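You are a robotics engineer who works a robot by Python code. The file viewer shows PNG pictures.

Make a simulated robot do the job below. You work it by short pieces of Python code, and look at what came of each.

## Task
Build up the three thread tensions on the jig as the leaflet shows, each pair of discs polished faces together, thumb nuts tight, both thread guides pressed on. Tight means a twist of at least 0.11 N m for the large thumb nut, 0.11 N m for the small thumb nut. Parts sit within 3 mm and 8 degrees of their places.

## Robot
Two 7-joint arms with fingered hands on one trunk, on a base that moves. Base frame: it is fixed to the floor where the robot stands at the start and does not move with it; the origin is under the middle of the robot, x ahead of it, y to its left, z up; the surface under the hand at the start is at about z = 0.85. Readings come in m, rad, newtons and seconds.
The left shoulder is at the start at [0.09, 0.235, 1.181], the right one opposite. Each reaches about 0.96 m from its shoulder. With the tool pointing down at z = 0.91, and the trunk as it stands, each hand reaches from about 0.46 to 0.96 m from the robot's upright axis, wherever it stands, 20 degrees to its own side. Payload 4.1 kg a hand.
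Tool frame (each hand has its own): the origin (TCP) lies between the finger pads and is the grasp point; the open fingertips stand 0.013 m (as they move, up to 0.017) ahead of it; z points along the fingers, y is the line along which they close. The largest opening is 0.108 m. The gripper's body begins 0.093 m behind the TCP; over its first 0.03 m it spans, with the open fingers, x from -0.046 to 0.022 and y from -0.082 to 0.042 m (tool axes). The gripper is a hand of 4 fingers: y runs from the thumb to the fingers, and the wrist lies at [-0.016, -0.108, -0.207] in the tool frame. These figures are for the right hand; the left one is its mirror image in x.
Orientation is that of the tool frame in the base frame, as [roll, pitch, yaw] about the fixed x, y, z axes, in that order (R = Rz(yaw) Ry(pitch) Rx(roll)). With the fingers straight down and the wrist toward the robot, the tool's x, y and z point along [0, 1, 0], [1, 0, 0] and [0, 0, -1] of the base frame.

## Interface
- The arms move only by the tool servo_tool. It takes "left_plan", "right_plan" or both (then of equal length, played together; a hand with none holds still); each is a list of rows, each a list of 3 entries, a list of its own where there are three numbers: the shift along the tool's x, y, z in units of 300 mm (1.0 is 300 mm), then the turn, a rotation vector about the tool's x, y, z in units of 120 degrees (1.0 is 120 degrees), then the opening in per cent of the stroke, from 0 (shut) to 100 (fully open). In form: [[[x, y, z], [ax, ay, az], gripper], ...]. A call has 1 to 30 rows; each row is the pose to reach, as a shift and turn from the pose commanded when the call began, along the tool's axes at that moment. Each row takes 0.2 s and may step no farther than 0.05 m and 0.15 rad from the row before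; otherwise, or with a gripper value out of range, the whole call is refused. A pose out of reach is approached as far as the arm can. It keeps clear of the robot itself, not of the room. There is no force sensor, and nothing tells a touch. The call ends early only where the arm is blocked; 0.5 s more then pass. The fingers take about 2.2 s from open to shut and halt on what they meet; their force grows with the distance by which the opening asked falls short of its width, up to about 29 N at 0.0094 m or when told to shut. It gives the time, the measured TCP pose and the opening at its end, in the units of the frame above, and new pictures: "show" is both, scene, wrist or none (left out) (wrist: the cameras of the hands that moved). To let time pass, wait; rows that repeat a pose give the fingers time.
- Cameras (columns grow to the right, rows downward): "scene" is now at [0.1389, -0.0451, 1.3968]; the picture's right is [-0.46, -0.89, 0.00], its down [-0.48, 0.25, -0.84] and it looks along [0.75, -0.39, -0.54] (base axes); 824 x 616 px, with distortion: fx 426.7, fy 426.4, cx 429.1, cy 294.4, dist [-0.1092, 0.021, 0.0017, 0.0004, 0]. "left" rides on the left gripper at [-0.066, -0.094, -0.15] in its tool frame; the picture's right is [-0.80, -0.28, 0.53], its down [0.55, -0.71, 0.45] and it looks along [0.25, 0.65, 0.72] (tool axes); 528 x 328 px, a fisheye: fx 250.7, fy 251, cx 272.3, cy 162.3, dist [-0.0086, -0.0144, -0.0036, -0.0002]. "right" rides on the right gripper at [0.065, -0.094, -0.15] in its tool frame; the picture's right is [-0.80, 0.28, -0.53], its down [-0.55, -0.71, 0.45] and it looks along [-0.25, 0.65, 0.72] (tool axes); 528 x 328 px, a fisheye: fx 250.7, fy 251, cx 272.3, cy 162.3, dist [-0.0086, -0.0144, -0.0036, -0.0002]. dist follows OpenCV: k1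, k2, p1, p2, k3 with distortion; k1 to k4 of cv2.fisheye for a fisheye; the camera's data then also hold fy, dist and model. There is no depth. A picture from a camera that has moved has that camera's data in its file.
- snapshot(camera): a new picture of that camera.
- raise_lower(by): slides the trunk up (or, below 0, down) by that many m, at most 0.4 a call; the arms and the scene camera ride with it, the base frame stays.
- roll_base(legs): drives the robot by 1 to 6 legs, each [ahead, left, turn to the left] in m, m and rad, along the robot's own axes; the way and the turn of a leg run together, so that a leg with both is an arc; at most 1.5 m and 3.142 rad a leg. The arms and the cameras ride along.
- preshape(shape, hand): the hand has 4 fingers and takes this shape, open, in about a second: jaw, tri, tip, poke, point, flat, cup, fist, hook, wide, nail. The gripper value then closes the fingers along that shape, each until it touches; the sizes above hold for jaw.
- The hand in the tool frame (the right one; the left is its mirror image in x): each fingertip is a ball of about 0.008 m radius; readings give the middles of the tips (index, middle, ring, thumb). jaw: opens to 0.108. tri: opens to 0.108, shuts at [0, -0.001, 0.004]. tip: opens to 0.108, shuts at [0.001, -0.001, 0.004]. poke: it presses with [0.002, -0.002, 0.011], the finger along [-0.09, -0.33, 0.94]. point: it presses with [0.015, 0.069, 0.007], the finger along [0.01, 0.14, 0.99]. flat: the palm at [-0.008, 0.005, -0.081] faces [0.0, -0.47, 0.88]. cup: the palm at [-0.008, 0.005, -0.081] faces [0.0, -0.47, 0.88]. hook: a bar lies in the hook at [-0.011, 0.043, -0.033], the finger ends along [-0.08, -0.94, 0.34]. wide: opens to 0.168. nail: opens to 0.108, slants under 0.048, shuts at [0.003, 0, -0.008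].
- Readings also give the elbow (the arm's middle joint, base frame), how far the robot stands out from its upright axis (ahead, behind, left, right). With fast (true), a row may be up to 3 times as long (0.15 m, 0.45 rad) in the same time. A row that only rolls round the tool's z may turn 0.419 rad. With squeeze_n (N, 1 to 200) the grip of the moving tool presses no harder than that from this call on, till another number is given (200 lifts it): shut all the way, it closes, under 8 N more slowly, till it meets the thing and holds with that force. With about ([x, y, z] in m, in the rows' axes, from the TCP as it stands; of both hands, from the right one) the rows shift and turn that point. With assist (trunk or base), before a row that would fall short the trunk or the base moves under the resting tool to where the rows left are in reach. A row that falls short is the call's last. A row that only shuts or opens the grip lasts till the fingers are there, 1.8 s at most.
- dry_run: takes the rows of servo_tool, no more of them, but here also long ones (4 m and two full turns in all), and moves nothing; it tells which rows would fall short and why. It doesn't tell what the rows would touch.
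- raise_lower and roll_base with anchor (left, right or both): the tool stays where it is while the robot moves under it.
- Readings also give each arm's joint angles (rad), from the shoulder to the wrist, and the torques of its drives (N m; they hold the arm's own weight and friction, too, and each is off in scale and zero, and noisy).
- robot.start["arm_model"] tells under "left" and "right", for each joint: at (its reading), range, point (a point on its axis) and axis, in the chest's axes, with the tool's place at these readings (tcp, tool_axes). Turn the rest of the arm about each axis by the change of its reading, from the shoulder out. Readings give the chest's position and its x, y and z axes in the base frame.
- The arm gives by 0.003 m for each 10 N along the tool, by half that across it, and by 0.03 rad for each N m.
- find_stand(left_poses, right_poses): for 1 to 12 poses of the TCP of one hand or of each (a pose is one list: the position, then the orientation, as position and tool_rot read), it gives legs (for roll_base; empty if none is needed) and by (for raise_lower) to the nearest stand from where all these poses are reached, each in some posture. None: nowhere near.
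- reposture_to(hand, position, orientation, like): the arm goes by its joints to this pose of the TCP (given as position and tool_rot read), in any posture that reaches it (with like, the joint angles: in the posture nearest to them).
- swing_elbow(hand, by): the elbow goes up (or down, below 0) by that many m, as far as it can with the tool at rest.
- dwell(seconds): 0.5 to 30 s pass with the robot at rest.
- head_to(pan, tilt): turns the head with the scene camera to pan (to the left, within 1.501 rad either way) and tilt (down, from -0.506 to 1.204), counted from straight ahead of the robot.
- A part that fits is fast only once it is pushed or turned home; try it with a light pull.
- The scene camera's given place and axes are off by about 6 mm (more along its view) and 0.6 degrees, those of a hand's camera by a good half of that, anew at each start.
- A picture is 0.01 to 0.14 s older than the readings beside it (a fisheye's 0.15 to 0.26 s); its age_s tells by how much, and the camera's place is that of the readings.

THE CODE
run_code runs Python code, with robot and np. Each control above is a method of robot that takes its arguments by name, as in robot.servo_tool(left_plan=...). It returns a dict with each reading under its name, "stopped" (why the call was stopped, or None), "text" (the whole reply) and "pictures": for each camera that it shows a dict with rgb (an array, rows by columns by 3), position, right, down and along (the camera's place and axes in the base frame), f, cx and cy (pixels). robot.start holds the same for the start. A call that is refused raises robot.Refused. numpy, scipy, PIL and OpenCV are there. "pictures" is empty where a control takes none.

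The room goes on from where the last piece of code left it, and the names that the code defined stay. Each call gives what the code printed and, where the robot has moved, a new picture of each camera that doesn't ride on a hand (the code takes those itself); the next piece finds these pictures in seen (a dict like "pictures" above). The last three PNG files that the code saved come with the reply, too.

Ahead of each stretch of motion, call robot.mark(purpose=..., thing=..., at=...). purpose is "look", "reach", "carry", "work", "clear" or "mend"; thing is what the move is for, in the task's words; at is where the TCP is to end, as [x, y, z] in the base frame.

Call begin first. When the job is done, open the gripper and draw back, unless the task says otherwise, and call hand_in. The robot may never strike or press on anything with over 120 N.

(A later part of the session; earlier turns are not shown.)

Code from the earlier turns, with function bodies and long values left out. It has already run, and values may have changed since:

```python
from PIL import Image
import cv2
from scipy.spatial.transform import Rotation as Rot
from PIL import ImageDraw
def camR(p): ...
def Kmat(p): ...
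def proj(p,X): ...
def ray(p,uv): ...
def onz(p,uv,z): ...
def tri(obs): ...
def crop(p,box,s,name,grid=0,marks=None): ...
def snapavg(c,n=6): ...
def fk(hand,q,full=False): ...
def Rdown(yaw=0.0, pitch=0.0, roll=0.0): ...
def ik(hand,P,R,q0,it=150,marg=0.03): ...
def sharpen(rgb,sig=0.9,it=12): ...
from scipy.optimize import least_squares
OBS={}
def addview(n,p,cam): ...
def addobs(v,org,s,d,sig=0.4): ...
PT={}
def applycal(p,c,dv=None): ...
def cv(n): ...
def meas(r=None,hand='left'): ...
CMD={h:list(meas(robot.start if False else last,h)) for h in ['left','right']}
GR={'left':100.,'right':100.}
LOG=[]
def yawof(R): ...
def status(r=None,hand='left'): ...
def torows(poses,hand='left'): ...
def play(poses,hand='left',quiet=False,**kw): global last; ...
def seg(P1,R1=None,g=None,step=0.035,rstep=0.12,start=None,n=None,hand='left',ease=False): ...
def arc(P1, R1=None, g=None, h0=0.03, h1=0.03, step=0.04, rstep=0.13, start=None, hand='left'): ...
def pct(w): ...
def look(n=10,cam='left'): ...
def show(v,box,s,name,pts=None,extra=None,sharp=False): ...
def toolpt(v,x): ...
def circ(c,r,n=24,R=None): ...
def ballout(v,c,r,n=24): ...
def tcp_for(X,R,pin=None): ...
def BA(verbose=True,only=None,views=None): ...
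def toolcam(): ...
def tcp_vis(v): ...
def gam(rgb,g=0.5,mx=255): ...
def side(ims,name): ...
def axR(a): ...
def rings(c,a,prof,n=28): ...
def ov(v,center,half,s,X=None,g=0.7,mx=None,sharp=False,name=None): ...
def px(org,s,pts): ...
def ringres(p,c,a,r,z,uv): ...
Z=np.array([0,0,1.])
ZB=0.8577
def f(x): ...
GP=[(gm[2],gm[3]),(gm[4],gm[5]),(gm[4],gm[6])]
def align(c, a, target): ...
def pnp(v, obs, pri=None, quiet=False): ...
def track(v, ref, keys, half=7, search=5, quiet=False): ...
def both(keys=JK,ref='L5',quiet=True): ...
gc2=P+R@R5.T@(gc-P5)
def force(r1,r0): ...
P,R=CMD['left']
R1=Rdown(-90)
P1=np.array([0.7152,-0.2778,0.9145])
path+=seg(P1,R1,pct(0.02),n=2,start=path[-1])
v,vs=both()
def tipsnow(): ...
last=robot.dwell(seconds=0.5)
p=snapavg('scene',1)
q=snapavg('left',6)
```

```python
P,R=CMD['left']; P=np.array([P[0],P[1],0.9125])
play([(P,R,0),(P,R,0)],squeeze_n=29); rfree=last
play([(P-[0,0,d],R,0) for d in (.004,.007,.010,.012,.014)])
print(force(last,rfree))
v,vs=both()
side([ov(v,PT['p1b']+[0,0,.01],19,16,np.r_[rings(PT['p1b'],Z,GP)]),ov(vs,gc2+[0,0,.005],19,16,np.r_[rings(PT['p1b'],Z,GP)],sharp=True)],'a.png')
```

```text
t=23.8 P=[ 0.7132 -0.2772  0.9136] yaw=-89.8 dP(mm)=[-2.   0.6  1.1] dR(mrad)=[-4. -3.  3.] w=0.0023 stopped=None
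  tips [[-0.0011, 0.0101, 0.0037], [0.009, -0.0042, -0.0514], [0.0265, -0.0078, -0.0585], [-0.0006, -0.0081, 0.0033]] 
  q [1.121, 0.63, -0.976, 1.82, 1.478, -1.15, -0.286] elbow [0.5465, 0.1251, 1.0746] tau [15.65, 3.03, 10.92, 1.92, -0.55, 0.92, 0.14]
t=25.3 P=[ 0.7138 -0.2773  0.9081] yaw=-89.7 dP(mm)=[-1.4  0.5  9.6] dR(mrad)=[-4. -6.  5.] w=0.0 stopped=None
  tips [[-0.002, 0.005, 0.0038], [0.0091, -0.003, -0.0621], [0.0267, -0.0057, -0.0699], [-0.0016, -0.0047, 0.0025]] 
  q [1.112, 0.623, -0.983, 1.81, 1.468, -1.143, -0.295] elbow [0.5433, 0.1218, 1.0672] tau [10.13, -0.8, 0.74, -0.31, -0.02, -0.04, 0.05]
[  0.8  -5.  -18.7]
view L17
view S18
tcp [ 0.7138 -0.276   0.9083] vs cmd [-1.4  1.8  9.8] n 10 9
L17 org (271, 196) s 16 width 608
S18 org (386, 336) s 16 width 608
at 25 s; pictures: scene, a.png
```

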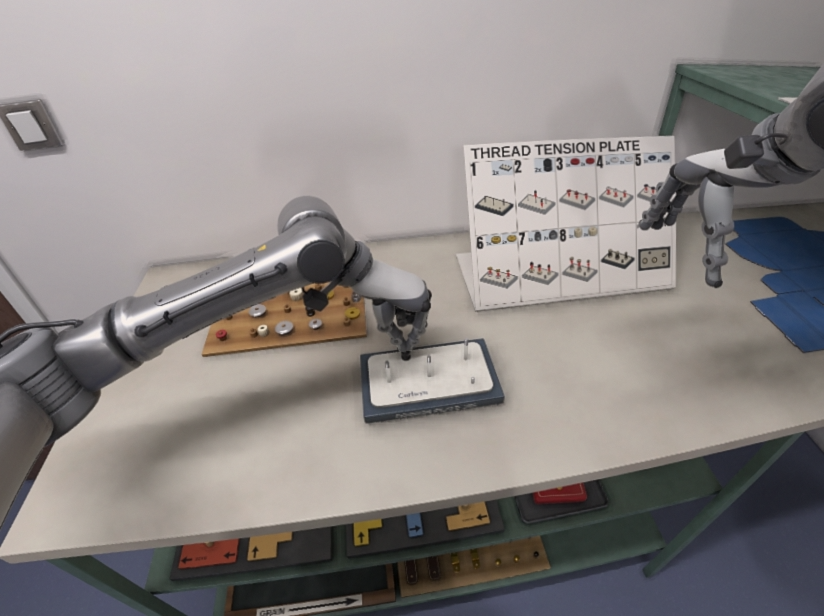

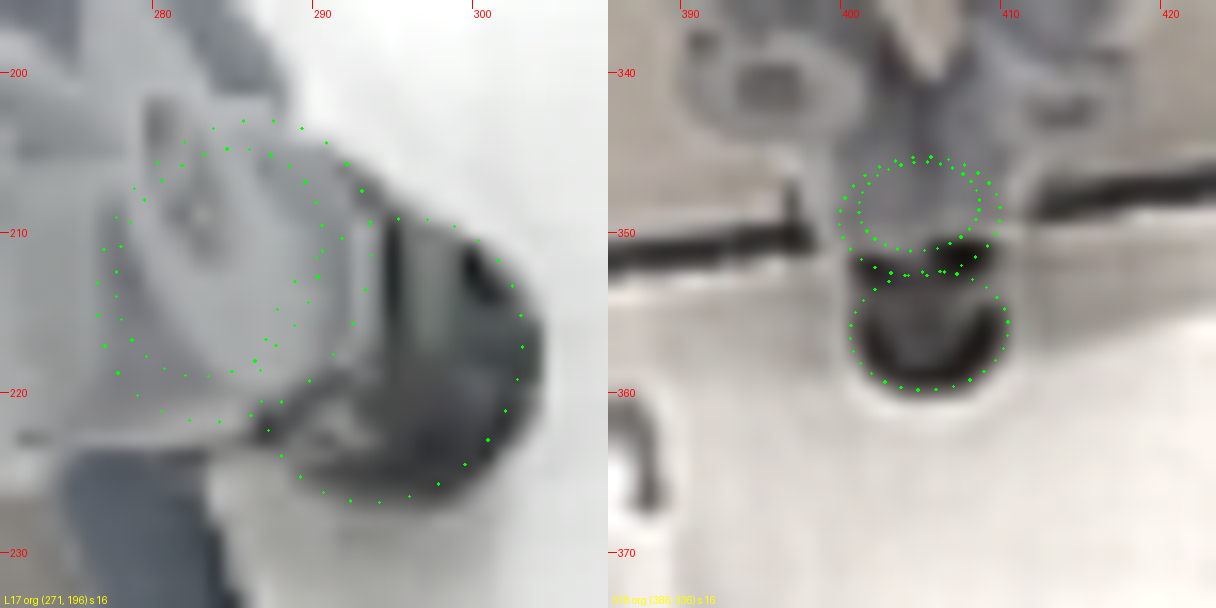

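```python
P,R=CMD['left']; P=np.array([P[0]+0.001,P[1],0.9125])
play([(P-[0,0,.005],R,0),(P,R,pct(.012)),(P,R,pct(.028)),(P-[0,0,.004],R,pct(.028)),(P-[0,0,.013],R,pct(.028)),(P-[0,0,.0215],R,pct(.028))],squeeze_n=3)
v,vs=both()
i1=ov(v,PT['p1b']+[0,0,.01],19,12,np.r_[rings(PT['p1b'],Z,GP)])
P,R=CMD['left']
play([(P,R,0)]); rfree=last
v,vs=both()
i2=ov(v,PT['p1b']+[0,0,.01],19,12,np.r_[rings(PT['p1b'],Z,GP)])
play([(P+[0,0,.0015],R,0),(P+[0,0,.003],R,0)]); print(force(last,rfree))
v,vs=both()
side([i1,i2,ov(v,PT['p1b']+[0,0,.01],19,12,np.r_[rings(PT['p1b'],Z,GP)]),ov(vs,gc2+[0,0,.005],19,12,np.r_[rings(PT['p1b'],Z,GP)],sharp=True)],'a.png')
```

```text
t=27.6 P=[ 0.7155 -0.277   0.8917] yaw=-89.8 dP(mm)=[-0.7  0.8  0.7] dR(mrad)=[-2.  1.  4.] w=0.0289 stopped=None
  tips [[-0.0002, 0.0205, 0.0034], [0.0093, -0.0037, -0.0502], [0.0274, -0.0068, -0.0601], [0.0012, -0.0223, 0.0028]] 
  q [1.093, 0.616, -0.991, 1.799, 1.456, -1.134, -0.309] elbow [0.545, 0.1241, 1.0603] tau [15.96, 2.86, 10.91, 2.34, -0.6, 0.97, 0.17]
view L19
view S20
tcp [ 0.7145 -0.2756  0.8923] vs cmd [-1.7  2.2  1.3] n 10 8
L19 org (261, 189) s 12 width 456
t=28.9 P=[ 0.7157 -0.2774  0.8917] yaw=-89.8 dP(mm)=[-0.5  0.4  0.7] dR(mrad)=[-2.  1.  4.] w=0.0152 stopped=None
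  tips [[-0.0008, 0.0134, 0.0044], [0.0087, -0.0045, -0.0532], [0.0276, -0.0068, -0.0622], [0.0008, -0.0161, 0.0032]] 
  q [1.093, 0.616, -0.991, 1.799, 1.456, -1.133, -0.309] elbow [0.545, 0.1241, 1.0603] tau [15.56, 3.26, 11.3, 2.63, -0.49, 0.72, 0.15]
view L21
view S22
tcp [ 0.7146 -0.276   0.8924] vs cmd [-1.6  1.8  1.4] n 10 8
L21 org (261, 190) s 12 width 456
t=29.6 P=[ 0.7153 -0.2772  0.8942] yaw=-89.8 dP(mm)=[-0.9  0.6  0.2] dR(mrad)=[-2.  1.  4.] w=0.0131 stopped=None
  tips [[-0.0007, 0.0135, 0.0041], [0.0092, -0.0042, -0.0573], [0.0273, -0.0056, -0.0657], [-0.0006, -0.0157, 0.003]] 
  q [1.096, 0.618, -0.99, 1.801, 1.459, -1.136, -0.307] elbow [0.5454, 0.1251, 1.0639] tau [16.78, 3.49, 12.09, 3.05, -0.51, 1.0, 0.16]
[-0.  -0.1  2.3]
view L23
view S24
tcp [ 0.7148 -0.2758  0.8931] vs cmd [-1.4  2.  -0.9] n 10 8
L23 org (262, 190) s 12 width 456
S24 org (386, 336) s 12 width 456
at 30 s; pictures: scene, a.png
```

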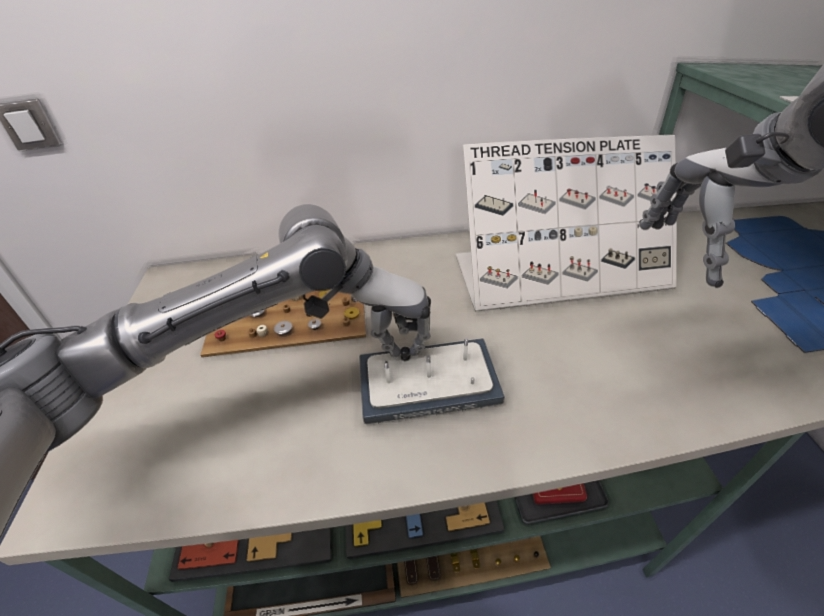

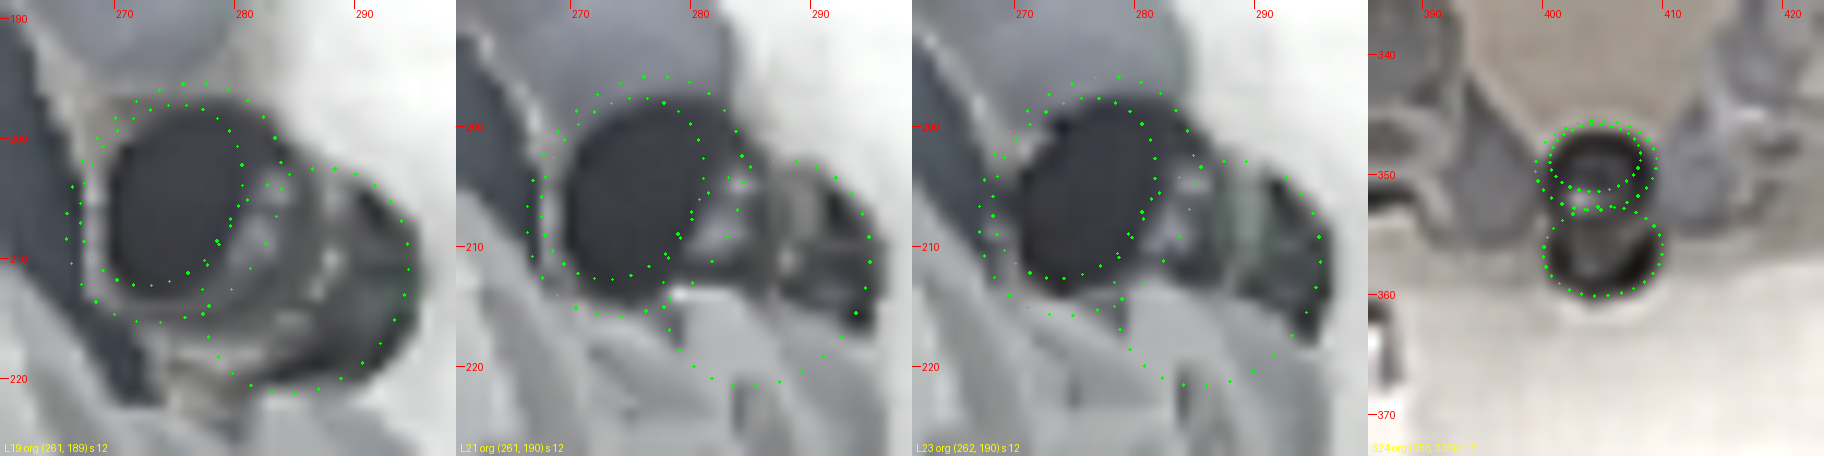

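```python
P,R=CMD['left']
play([(P+[0,0,.002],R,0),(P+[0,0,.003],R,0),(P+[0,0,.003],R,0)]); print(force(last,rfree))
v,vs=both()
side([ov(v,PT['p1b']+[0,0,.01],19,14,np.r_[rings(PT['p1b'],Z,GP)]),ov(vs,gc2+[0,0,.005],19,14,np.r_[rings(PT['p1b'],Z,GP)],sharp=True)],'a.png')
```

```text
t=30.4 P=[ 0.7159 -0.2767  0.8974] yaw=-89.7 dP(mm)=[-0.3  1.1  0.4] dR(mrad)=[-4.  1.  6.] w=0.0126 stopped=None
  tips [[-0.0016, 0.0118, 0.0041], [0.0092, -0.0042, -0.0573], [0.0273, -0.0056, -0.0657], [0.0002, -0.016, 0.0035]] 
  q [1.1, 0.62, -0.986, 1.806, 1.461, -1.14, -0.302] elbow [0.5487, 0.1246, 1.0653] tau [16.88, 2.55, 11.4, 3.24, -0.42, 1.25, 0.2]
[ 0.1 -1.8  1.3]
view L25
view S26
tcp [ 0.7153 -0.2764  0.8969] vs cmd [-0.9  1.4 -0.1] n 10 9
L25 org (265, 191) s 14 width 532
S26 org (386, 336) s 14 width 532
at 30 s; pictures: scene, a.png
```

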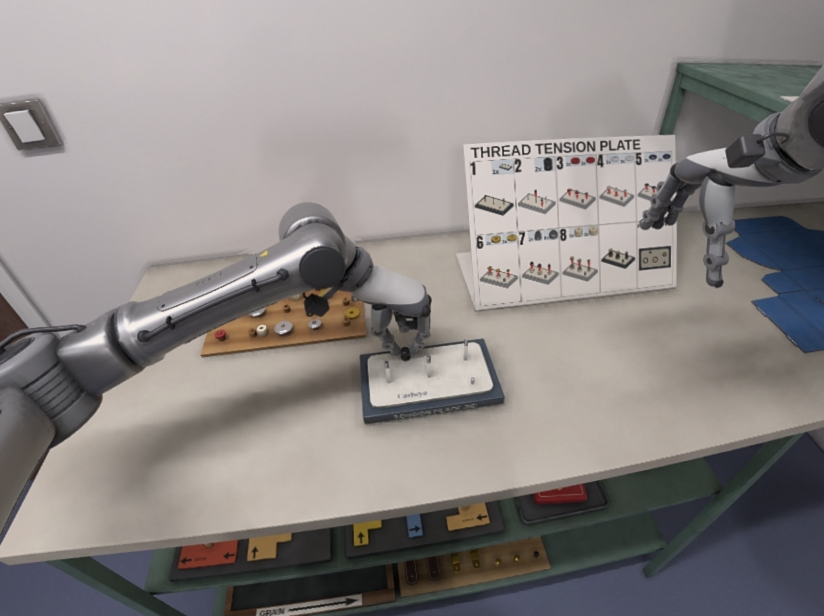

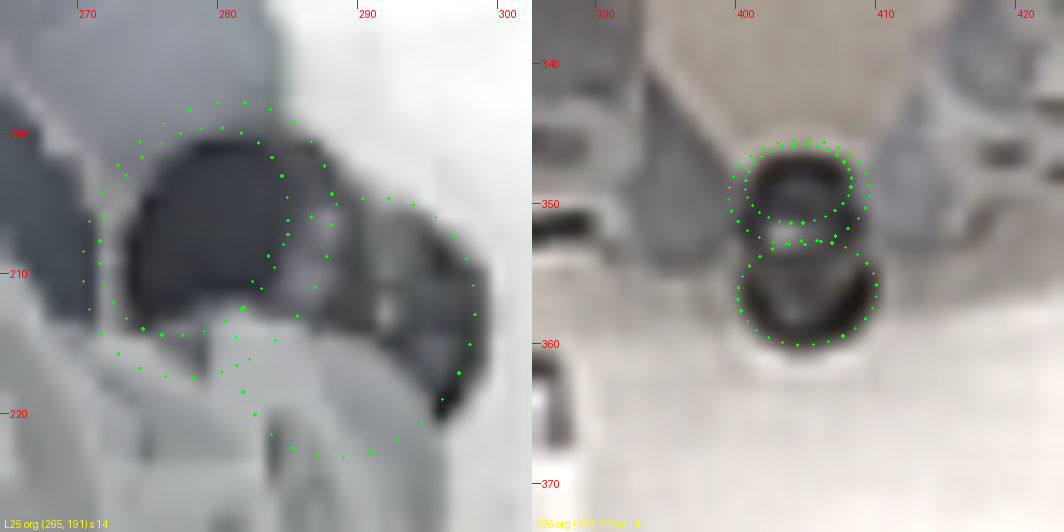

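```python
pe={'r0c1':((516,725),(492,917)),'r0c4':((1362,622),(1028,562)),'r1c0':((288,578),(250,850)),'r1c2':((822,507),(583,643)),'r1c3':((1090,478),(745,523)),'r1c4':((1357,445),(912,408)),'r2c3':((1100,310),(647,380)),'r3c1':((627,220),(271,462))}
A=[];B=[]
for k,(a,b) in pe.items():
    X,e=tri([(cv('S2'),px((195,250),9,a)),(cv('L1'),px((255,110),7,b))]); print(k,X,e); A.append([1,int(k[1]),int(k[3])]);B.append(X)
G=np.linalg.lstsq(np.array(A,float),np.array(B),rcond=None)[0]; print(G)
PEG={(i,j):np.array([1,i,j])@G for i in range(4) for j in range(5)}
addobs('S2',(195,250),9,dict(fS=(226,745),fL1=(585,355),fL2=(1106,150),uL1=(376,228),uL2=(863,172),uS=(1348,112)),0.5)
addobs('L1',(255,110),7,dict(fS=(313,1017),fL1=(330,592),fL2=(553,246),uL1=(120,553),uL2=(405,350),uS=(700,137)),0.5)
addobs('S0',(180,280),8,dict(fS=(298,781),fL1=(465,450),fL2=(836,221),uL1=(221,400),uL2=(637,280),uS=(1026,162)),0.5)
addobs('L0',(315,30),8,dict(fS=(542,879),fL1=(464,516),fL2=(621,231),uL1=(212,520),uL2=(493,318),uS=(741,143)),0.5)
addobs('L2',(155,205),9,dict(fS=(229,882)),0.4); addobs('L2',(250,85),9,dict(uS=(241,264)),0.4); addobs('L3',(120,220),8,dict(fS=(207,656)),0.4)
BA(only=['fS','fL1','fL2','uL1','uL2','uS','g1','p2b','p2t','p1b'],views=[])
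def ortho(v,z,c,half,res=0.00025):
    p=cv(v); n=int(half/res); g=np.arange(-n,n)*res
    Xg,Yg=np.meshgrid(c[0]-g,c[1]-g,indexing='ij'); u=proj(p,np.c_[Xg.ravel(),Yg.ravel(),np.full(Xg.size,z)])
    return cv2.remap(p['rgb'].astype(np.float32),u[:,0].reshape(Xg.shape).astype(np.float32),u[:,1].reshape(Xg.shape).astype(np.float32),cv2.INTER_CUBIC)
c=[0.905,-0.063];h=0.155
im=Image.fromarray(np.clip(ortho('L1',0.868,c,h,0.0003),0,255).astype(np.uint8)); d=ImageDraw.Draw(im)
for k,X in list(PT.items())+list(PEG.items()):
    x=(c[1]+h-X[1])/0.0003;y=(c[0]+h-X[0])/0.0003; d.ellipse([x-2,y-2,x+2,y+2],fill=(0,255,0) if isinstance(k,str) else (0,0,255)); 
    if isinstance(k,str): d.text((x+4,y),k,fill=(0,255,0))
im.save('a.png')
```

```text
r0c1 [ 0.8206 -0.0089  0.8679] [array([-0.13,  0.02]), array([ 0.09, -0.08])]
r0c4 [ 0.8254 -0.1772  0.8686] [array([-0.28,  0.16]), array([ 0.17, -0.28])]
r1c0 [0.8758 0.0503 0.8649] [array([ 0.13, -0.01]), array([-0.09,  0.07])]
r1c2 [ 0.8752 -0.0641  0.8707] [array([ 0.07, -0.02]), array([-0.05,  0.06])]
r1c3 [ 0.8815 -0.1187  0.8662] [array([ 0.02, -0.01]), array([-0.01,  0.02])]
r1c4 [ 0.8816 -0.1749  0.8679] [array([-0.2 ,  0.13]), array([ 0.11, -0.21])]
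r2c3 [ 0.9364 -0.1169  0.8683] [array([-0.1 ,  0.05]), array([ 0.06, -0.1 ])]
r3c1 [ 0.9855 -0.0044  0.8699] [array([ 0.08, -0.02]), array([-0.05,  0.06])]
[[ 0.8189  0.0476  0.8666]
 [ 0.0553  0.0016  0.0006]
 [ 0.0018 -0.0561  0.0003]]
scene [ 2.9 -2.  -9.5  2.6 -6.4 16.6] +- [2.2 2.2 2.2 3.1 3.1 2.8]
left [-2.3  1.4 -3.8 -5.6 -1.8  2.5] +- [0.6 0.7 1.2 2.9 2.2 2.4]
fL1 [ 0.9321 -0.0049  0.8724] [1.9 1.  2.2]
fL2 [ 0.9927 -0.115   0.8717] [2.3 1.  2.4]
fS [0.8183 0.0473 0.8726] [1.  0.9 1.6]
g1 [ 0.8638 -0.1081  0.8743] [1.3 0.8 1.9]
p1b [ 0.7143 -0.276   0.8772] [0.8 0.8 1.6]
p2b [ 0.6493 -0.372   0.8769] [1.  1.  1.7]
p2t [ 0.649  -0.3714  0.8872] [1.  1.  1.6]
uL1 [0.986  0.053  0.8738] [2.3 1.2 2.3]
uL2 [ 0.9905 -0.0591  0.8729] [2.3 1.1 2.4]
uS [ 0.9938 -0.1712  0.8731] [2.1 1.  2.2]
at 30 s; pictures: a.png
```

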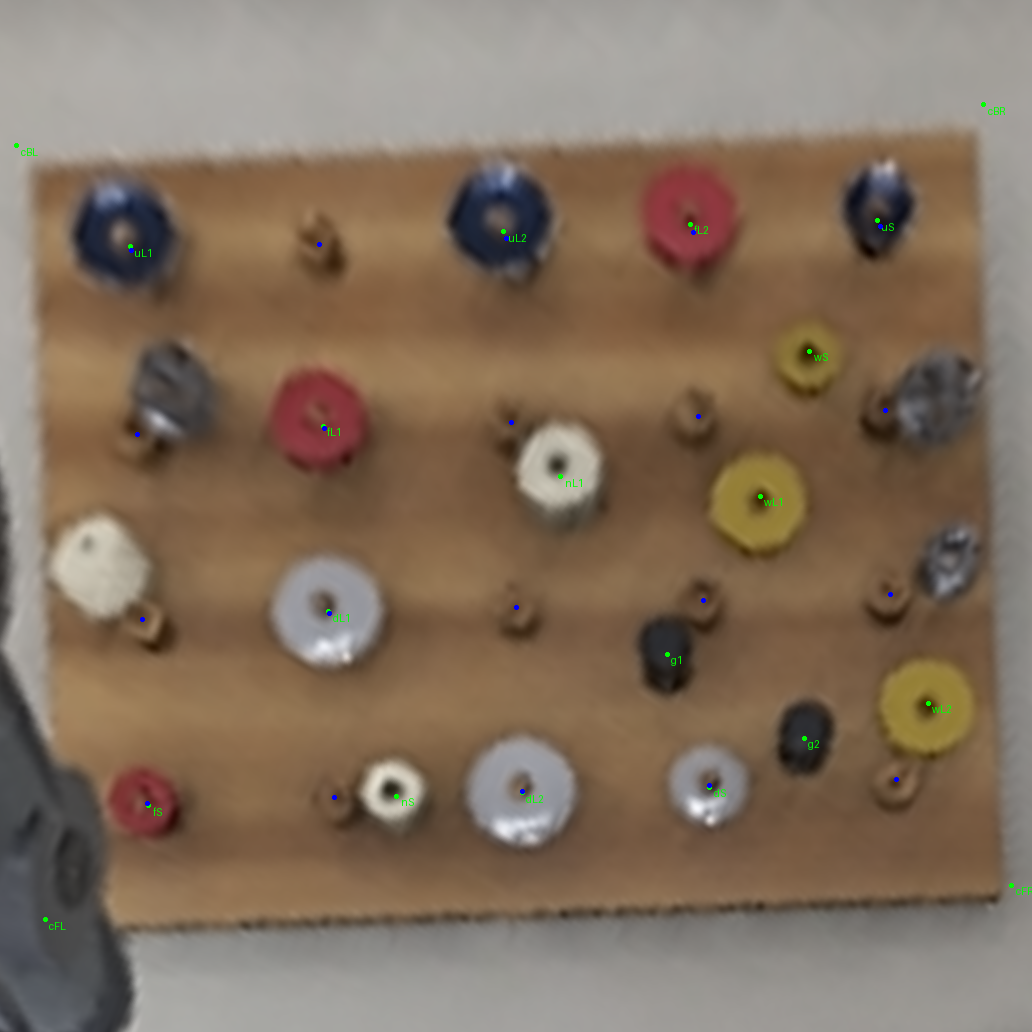

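```python
def arc(P1,R1=None,g=None,h0=0.03,h1=0.03,step=0.045,rstep=0.14,start=None,hand='left',gs=(0,1)):
    P0,R0_,g0=start if start is not None else (CMD[hand][0],CMD[hand][1],GR[hand])
    P1=np.array(P1,float); R1=R0_ if R1 is None else R1; g=g0 if g is None else g
    w=Rot.from_matrix(R0_.T@R1).as_rotvec(); z=np.array([0,0,1.])
    u=np.linspace(0,1,600); t=(u+u*u-u**3)[:,None]       # slows to a stop at the end
    B=(1-t)**3*P0+3*(1-t)**2*t*(P0+z*h0)+3*(1-t)*t**2*(P1+z*h1)+t**3*P1
    sr=(t*t*(3-2*t))[:,0]
    for n in range(4,60):
        ii=np.round(np.linspace(0,599,n+1)).astype(int)
        if np.linalg.norm(np.diff(B[ii],axis=0),axis=1).max()<=step and np.diff(sr[ii]).max()*np.linalg.norm(w)<=rstep: break
    return [(B[i],R0_@Rot.from_rotvec(w*sr[i]).as_matrix(),g0 if k<n*0.3 else g) for k,i in enumerate(ii[1:])]
def chk(path):
    d=robot.dry_run(left_plan=torows(path[:30])); t=d['text'].split('\n')[0]; print(len(path),t); return 'every row is in reach' in t
OFF=np.array([-0.0012,0.0012,0.0015])  # seen TCP minus commanded
PIN=np.array([0.0,-0.0008,0.0036])
robot.mark(purpose='clear',thing='thread guide',at=[0.716,-0.278,0.915])
P,R=CMD['left']
play([(P,R,pct(.029))],quiet=True)
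robot.mark(purpose='reach',thing='thread guide',at=[0.8638,-0.1081,0.872])
R=Rdown(-100); G1=np.r_[PT['g1'][:2],0.869]
path=arc(tcp_for(G1,R)-OFF+[0,0,0.022],R,pct(.029),h0=0.07,h1=0.04)
if chk(path): play(path)
BK=['wS','wL1','wL2','nL1','nS','dL1','dL2','dS','fS','fL1','fL2','cFR']
def trackm(v,refs,keys,**kw):
    o={}
    for ref in refs[::-1]: o.update(track(v,ref,keys,**kw))
    return o
v=look(12); o=trackm(v,['L1'],BK); pnp(v,o)
vs=look(2,'scene'); pnp(vs,track(vs,'S2',BK,5,3))
P,R=tcp_vis(v); print(P,(P-CMD['left'][0])*1000)
GP=[(.006,.0192),(.0079,.0178),(.0079,.0015)]
gb=np.r_[PT['g1'][:2],ZB]
side([ov(v,gb+[0,0,.01],40,8,rings(gb,Z,GP)),ov(vs,gb+[0,0,.01],25,13,rings(gb,Z,GP),sharp=True)],'a.png')
show(v,(0,0,528,328),2,'b.png')
```

```text
10 every row is in reach
t=34.3 P=[ 0.8641 -0.1106  0.8916] yaw=-100.0 dP(mm)=[-0.8 -0.5 -1.5] dR(mrad)=[-3.  5.  1.] w=0.028 stopped=None
  tips [[0.0002, 0.0211, 0.0049], [0.0087, -0.0039, -0.0512], [0.0265, -0.0071, -0.0601], [0.0006, -0.0232, 0.0034]] 
  q [1.22, 0.574, -0.831, 0.983, 1.782, -1.47, -1.196] elbow [0.5681, 0.0934, 1.1016] tau [18.72, 6.76, 7.23, 3.17, 0.0, 0.24, 0.11]
view L27
L27 dv [ 0.9  3.   0.6  0.3 -0.6  0.5] res {'wL2': [-0.6, 0.2], 'nL1': [0.0, 0.9], 'nS': [-0.1, -0.1], 'cFR': [1.9, -1.4]}
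view S28
S28 dv [ 0.   0.1 -0.  -0.  -0.   0.2] res {'wS': [-0.1, -0.1], 'wL2': [0.0, 0.0], 'nS': [0.0, 0.0], 'dL1': [0.1, -0.0], 'dL2': [-0.2, 0.1], 'dS': [0.0, -0.0], 'fS': [0.1, -0.0], 'fL1': [0.0, 0.0], 'cFR': [-0.1, -0.0]}
[ 0.8642 -0.1089  0.8939] [-0.6065  1.2088  0.8274]
L27 org (254, 177) s 8 width 640
S28 org (284, 284) s 13 width 650
at 34 s; pictures: scene, a.png, b.png
```

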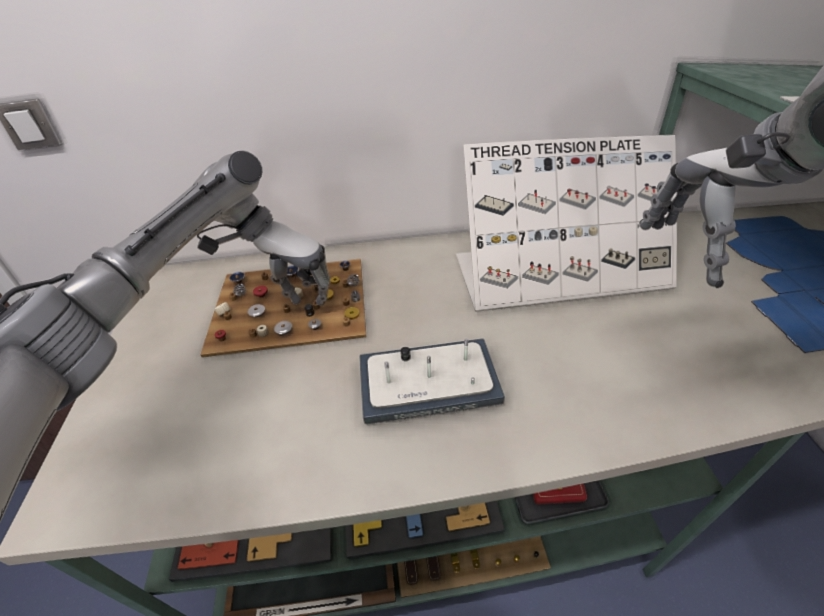

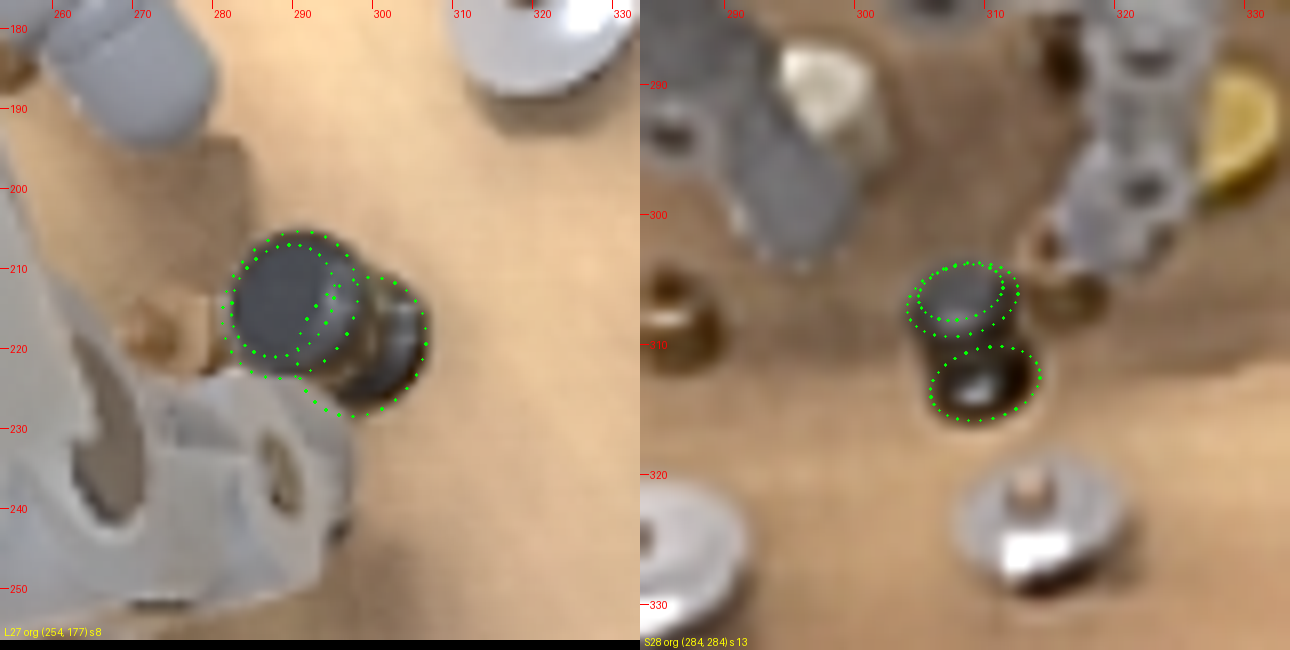

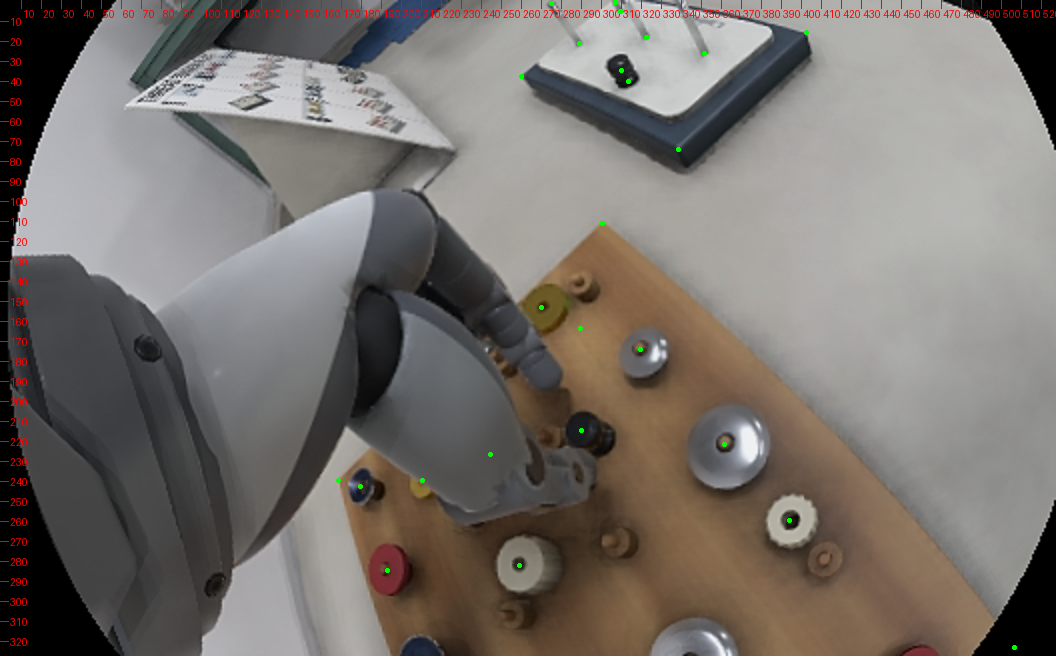

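```python
P,Rv=tcp_vis(v); R=CMD['left'][1]
T=CMD['left'][0]+tcp_for(G1,Rv)-P; print(T)
play(seg(T,n=4,ease=True)+[(T,R,0)],squeeze_n=6)
v=look(12); o=trackm(v,['L27'],['wL2','nL1','nS','dL2','dS','cFR','fL2','uS']); pnp(v,o)
vs=look(2,'scene'); pnp(vs,track(vs,'S2',BK,5,3),quiet=True)
P,R=tcp_vis(v); print(P,(P-CMD['left'][0])*1000,R.T@(gb-P))
side([ov(v,gb+[0,0,.01],20,14,rings(gb,Z,GP)),ov(vs,gb+[0,0,.01],20,14,rings(gb,Z,GP),sharp=True)],'a.png')
```

```text
[ 0.8643 -0.1101  0.8718]
t=37.6 P=[ 0.8638 -0.1106  0.8716] yaw=-100.0 dP(mm)=[-0.5 -0.5 -0.2] dR(mrad)=[-2.  2.  1.] w=0.0105 stopped=None
  tips [[-0.001, 0.0109, 0.0051], [0.0085, -0.0022, -0.0631], [0.0267, -0.0052, -0.0707], [0.0, -0.0149, 0.0026]] 
  q [1.196, 0.559, -0.834, 0.967, 1.765, -1.452, -1.218] elbow [0.5658, 0.093, 1.0925] tau [18.59, 6.51, 7.69, 3.39, 0.14, 0.21, 0.15]
view L29
L29 dv [ 0.1  2.6  0.   0.6 -0.4 -1.5] res {'wL2': [-0.2, -0.0], 'nL1': [-0.1, -0.2], 'nS': [0.1, 0.1], 'dL2': [0.1, 0.2], 'dS': [-0.1, 0.1], 'cFR': [0.2, -0.1], 'fL2': [0.1, -0.2]}
view S30
[ 0.8636 -0.1099  0.8727] [-0.6563  0.151   0.9465] [-0.0001 -0.0019  0.015 ]
L29 org (261, 191) s 14 width 560
S30 org (289, 289) s 14 width 560
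at 38 s; pictures: scene, a.png
```

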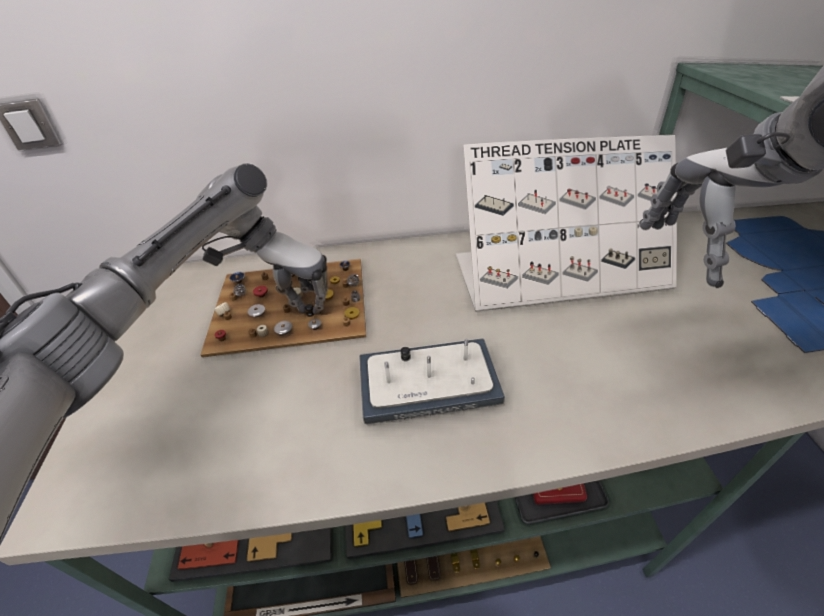

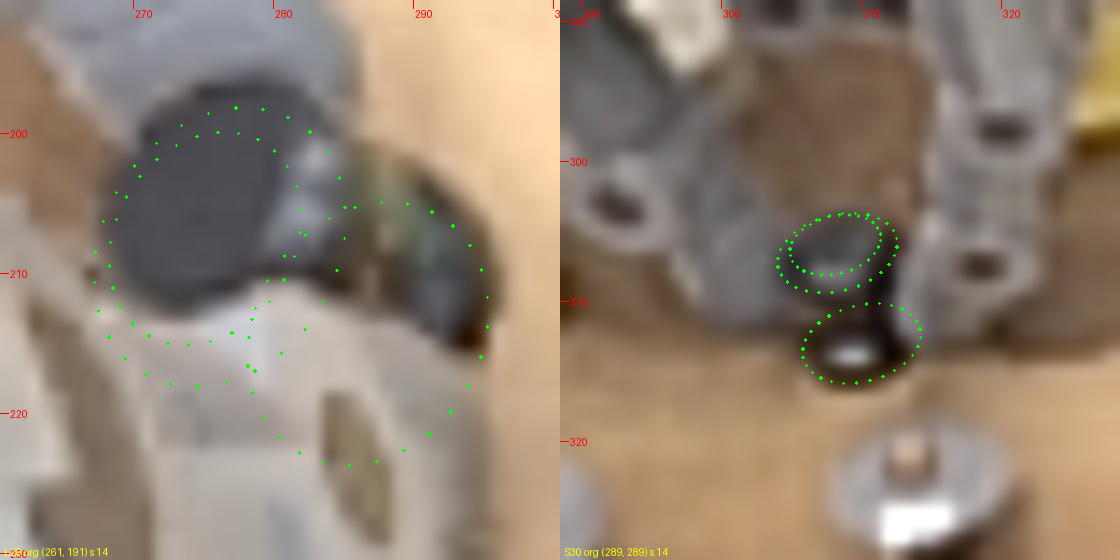

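```python
def clearance(path,below=0.02,rad=0.045):
    m=1
    Ps=np.array([p[0] for p in path]); Ps=np.concatenate([np.linspace(a,b,8) for a,b in zip(Ps[:-1],Ps[1:])])
    out={}
    for k in ['s1t','s2t','s3t']:
        d=np.linalg.norm(Ps[:,:2]-PT[k][:2],axis=1); near=d<rad
        out[k]=round(float((Ps[near,2]-below-PT[k][2]).min())*1000) if near.any() else None
    return out
robot.mark(purpose='carry',thing='thread guide',at=[0.649,-0.372,0.892])
R=Rdown(-90); inh=np.array([-0.001,0.0,0.015])
P0,R0_=CMD['left']
path=seg(P0+[0,0,0.008],n=1)
path+=arc(PT['p2t']+[0,0,0.008]-R@inh-OFF,R,h0=0.10,h1=0.13,start=path[-1])
print(clearance(path))
if chk(path): play(path,squeeze_n=10)
JK=['s1t','s2t','s3t','s1b','s2b','s3b','jFL','jFR','jBL','jBR']
v,vs=both(JK,quiet=False)
P,R=tcp_vis(v); gc=P+R@inh
pin=rings(PT['p2b'],Z,[(.0028,0),(.0028,.009)],12)
side([ov(v,(284,207),19,20,np.r_[rings(gc,Z,GP),pin]),ov(vs,gc+[0,0,.003],19,20,np.r_[rings(gc,Z,GP),pin],sharp=True)],'a.png')
show(v,(0,0,528,328),2,'b.png')
```

```text
{'s1t': None, 's2t': 19, 's3t': -20}
17 every row is in reach
t=41.5 P=[ 0.6506 -0.3728  0.9093] yaw=-90.4 dP(mm)=[-0.6 -0.2  0.6] dR(mrad)=[ 3.  1. -7.] w=0.009 stopped=None
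  tips [[-0.002, 0.0115, 0.0055], [0.0092, -0.0015, -0.0636], [0.0261, -0.0053, -0.0711], [0.0, -0.0137, 0.0035]] 
  q [1.185, 0.48, -1.098, 1.902, 1.312, -1.107, -0.01] elbow [0.5649, 0.0619, 1.0706] tau [15.09, 2.09, 10.94, 2.54, -0.64, 1.03, 0.16]
view L31
view S32
L31 dv [ 0.3 -0.5 -0.5  0.5 -0.6 -1.4] res {'s2b': [-0.6, -0.6], 'jFR': [0.8, 0.5]}
tcp [ 0.6498 -0.3735  0.9117] vs cmd [-1.4 -0.9  3. ] n 2 4
L31 org (265, 188) s 20 width 760
S32 org (454, 352) s 20 width 760
at 41 s; pictures: scene, a.png, b.png
```

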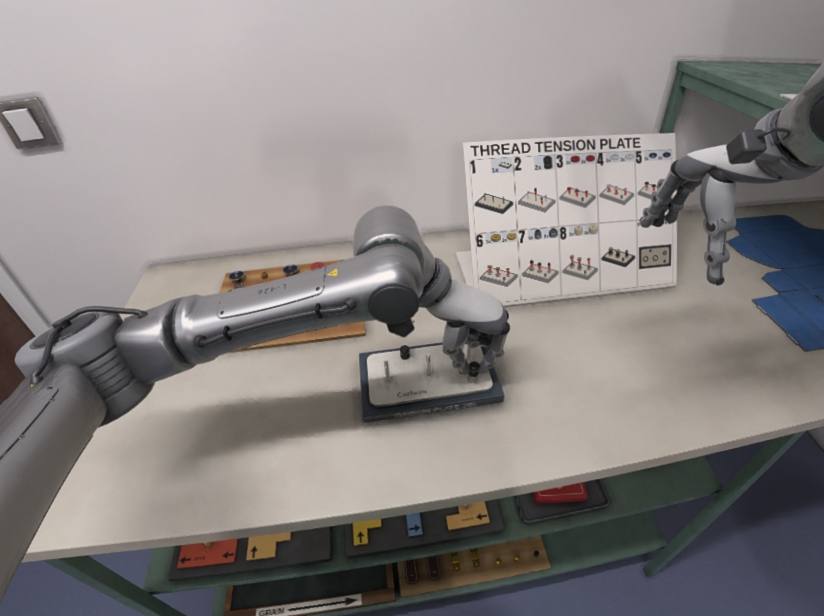

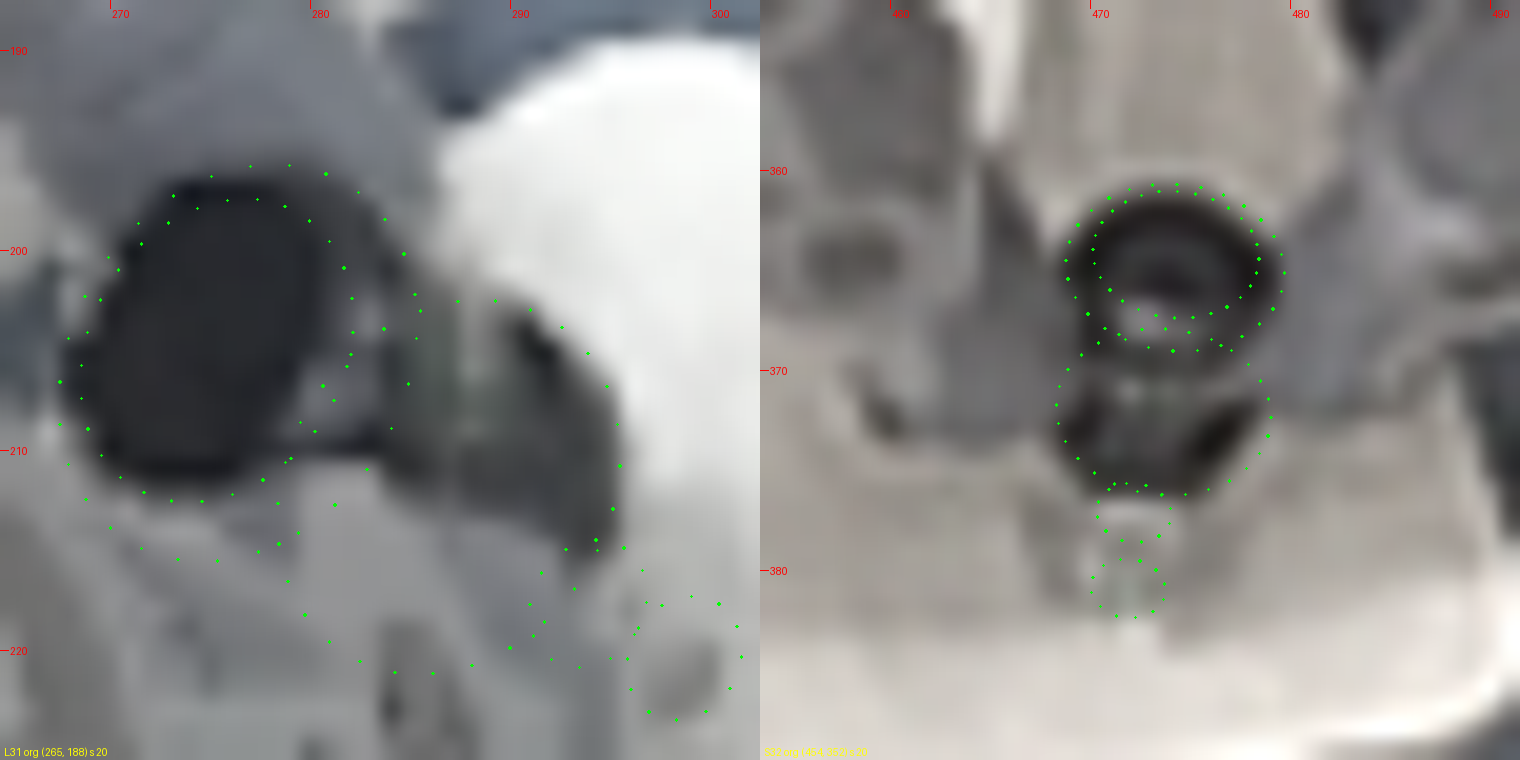

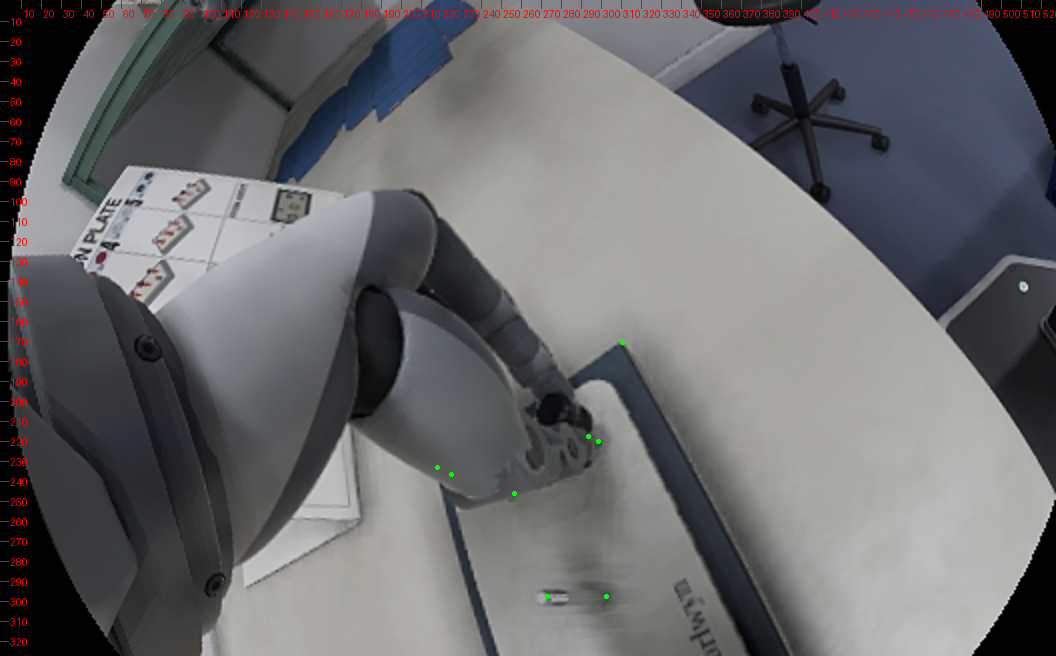

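```python
side([ov('L31',(286,298),(26,14),14,np.array([PT['s2t'],PT['s2b']]),g=1.0),ov('L31',(305,180),14,14,np.array([PT['jFR']]),g=1.0),ov('L31',(297,220),10,19,np.array([PT['p2b']]),g=2.0)],'a.png')
```

```text
L31 org (260, 284) s 14 width 728
L31 org (291, 166) s 14 width 392
L31 org (287, 210) s 19 width 380
at 41 s; pictures: a.png
```

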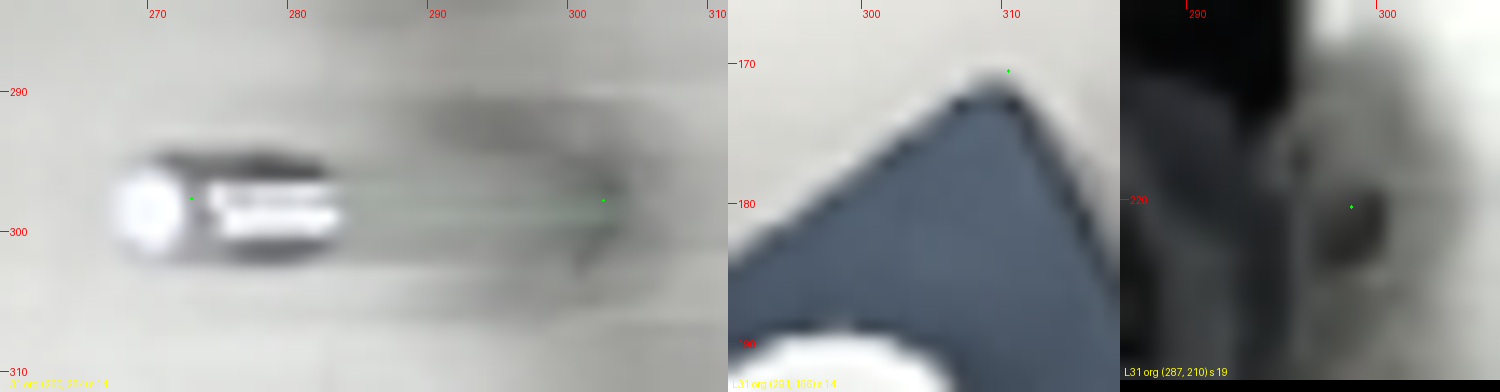

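```python
addobs('L31',(260,284),14,dict(s2t=(150,211),s2b=(585,212)),0.3)
addobs('L31',(291,166),14,dict(jFR=(269,74)),0.5); addobs('L31',(287,210),19,dict(p2b=(225,220)),0.4)
for k,u in track('S32','S6',['s1t','s2t','s1b','s2b','jFL','jBL','jFR','jBR'],5,3).items(): OBS[('S32',k)]=(u,0.3)
BA(only=['s1t','s2t','s3t','s1b','s2b','s3b','p2b','p2t','p1b'],views=['L5','L31','S32'])
def fitpose(obs,c0,a0=(0,0,1),tilt_sd=0.08,sig=0.4):
    # obs: (view, r, z, uv points)
    ps={o[0]:cv(o[0]) for o in obs}
    f=lambda x: np.r_[np.concatenate([ringres(ps[v],x[:3],np.r_[x[3:5],1],r,z,u) for v,r,z,u in obs])/sig,(x[3:5]-np.array(a0[:2])/a0[2])/tilt_sd]
    s=least_squares(f,np.r_[c0,np.array(a0[:2])/a0[2]],x_scale=[.001]*3+[.05]*2,loss='soft_l1')
    print('fit',s.x[:3],'tilt',np.degrees(np.arctan(s.x[3:5])).round(1),'rms',(np.sqrt((s.fun[:-2]**2).mean())*sig).round(2),'sd',(np.sqrt(np.diag(np.linalg.inv(s.jac.T@s.jac)))*[1000,1000,1000,57,57]).round(1))
    a=np.r_[s.x[3:5],1]; return s.x[:3],a/np.linalg.norm(a)
o=[('L31',.0058,.0192,px((265,188),20,[(68,400),(100,300),(170,195),(245,180),(305,215),(315,300),(290,400),(235,470),(160,490),(95,460)])),
   ('L31',.0078,.0015,px((265,188),20,[(525,305),(580,355),(618,410),(622,490),(612,550)])),
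   ('S32',.0078,.0178,px((454,352),20,[(308,268),(522,275),(415,195),(345,212),(485,215)])),
   ('S32',.0078,.0015,px((454,352),20,[(298,425),(505,410),(330,480),(400,502),(465,478)]))]
gc,ga=fitpose(o,gc); print(gc-PT['p2b'])
```

```text
L31 rms 0.24 dv [-0.3 -0.2 -0.7 -0.7  0.1  0.7] []
L5 rms 0.37 dv [ 0.4  0.6  0.6  0.1 -0.3 -0.6] [('jFL', array([0.8, 1.2]))]
S32 rms 0.54 dv [ 0.1  0.   0.1  0.7 -0.5 -0.7] [('s1b', array([-0.1, -1.5]))]
scene [ 2.3 -2.6 -8.7  2.6 -6.1 16.8] +- [2.  2.2 1.9 3.  2.9 2.5]
left [-2.1  1.6 -3.6 -4.8 -2.6  2. ] +- [0.6 0.7 1.1 2.7 2.1 2.2]
p1b [ 0.7145 -0.2758  0.8776] [0.8 0.7 1.6]
p2b [ 0.6493 -0.3715  0.8775] [0.8 0.9 1.6]
p2t [ 0.6493 -0.3711  0.8878] [0.9 0.9 1.6]
s1b [ 0.6693 -0.2461  0.8763] [0.7 0.6 1.6]
s1t [ 0.6692 -0.2461  0.9214] [0.7 0.7 1.4]
s2b [ 0.6713 -0.308   0.8776] [0.7 0.7 1.5]
s2t [ 0.6714 -0.3083  0.922 ] [0.7 0.7 1.4]
s3b [ 0.6972 -0.3697  0.878 ] [0.9 0.9 1.7]
s3t [ 0.697  -0.3689  0.9218] [0.9 0.9 1.5]
fit [ 0.6471 -0.372   0.8986] tilt [ 2.4 -2.8] rms 0.37 sd [0.4 0.5 0.7 1.2 1.2]
[-0.0023 -0.0005  0.0211]
at 41 s; pictures: none, as the robot has not moved
```

```python
P31,R31=tcp_vis('L31'); inh=R31.T@(gc-P31); ina=R31.T@(ga*[.7,.7,1]); print(inh)
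P1,R1=align(gc,ga*[.7,.7,1],np.r_[PT['p2b'][:2],0.8905]+[0,0.0002,0])
play(seg(P1,R1,n=3,ease=True))
v=look(15); vs=look(2,'scene')
o=track(v,'L31',['s2t','s2b','jFR']); pnp(v,o); pnp(vs,track(vs,'S32',['s1t','s2t','jFL','jBL','jFR'],5,3),quiet=True)
P,R=tcp_vis(v); gc=P+R@inh; ga=R@ina; print(gc-PT['p2b'],ga)
pin=rings(PT['p2b'],Z,[(.0028,0),(.0028,.009)],12)
side([ov(v,(284,207),19,16,np.r_[rings(gc,ga,GP),pin]),ov(vs,gc+[0,0,.003],19,16,np.r_[rings(gc,ga,GP),pin],sharp=True)],'a.png')
```

```text
[-0.0021 -0.0013  0.013 ]
t=42.6 P=[ 0.653  -0.372   0.9011] yaw=-90.0 dP(mm)=[-0.2 -0.4  0.4] dR(mrad)=[1. 2. 1.] w=0.0089 stopped=None
  tips [[-0.002, 0.0115, 0.0055], [0.0092, -0.0015, -0.0636], [0.0261, -0.0053, -0.0711], [0.0, -0.0137, 0.0035]] 
  q [1.15, 0.49, -1.103, 1.922, 1.255, -1.066, -0.016] elbow [0.5572, 0.0685, 1.0575] tau [14.5, 1.92, 10.58, 2.83, -0.69, 1.09, 0.15]
view L33
view S34
L33 dv [-0.  -0.  -0.2  0.6 -0.6 -0.3] res {'s2t': [0.4, -0.4], 's2b': [-1.0, 1.0], 'jFR': [0.1, -0.0]}
[ 0.0005 -0.      0.0126] [-0.0003  0.0022  0.9989]
L33 org (265, 188) s 16 width 608
S34 org (453, 355) s 16 width 608
at 43 s; pictures: scene, a.png
```

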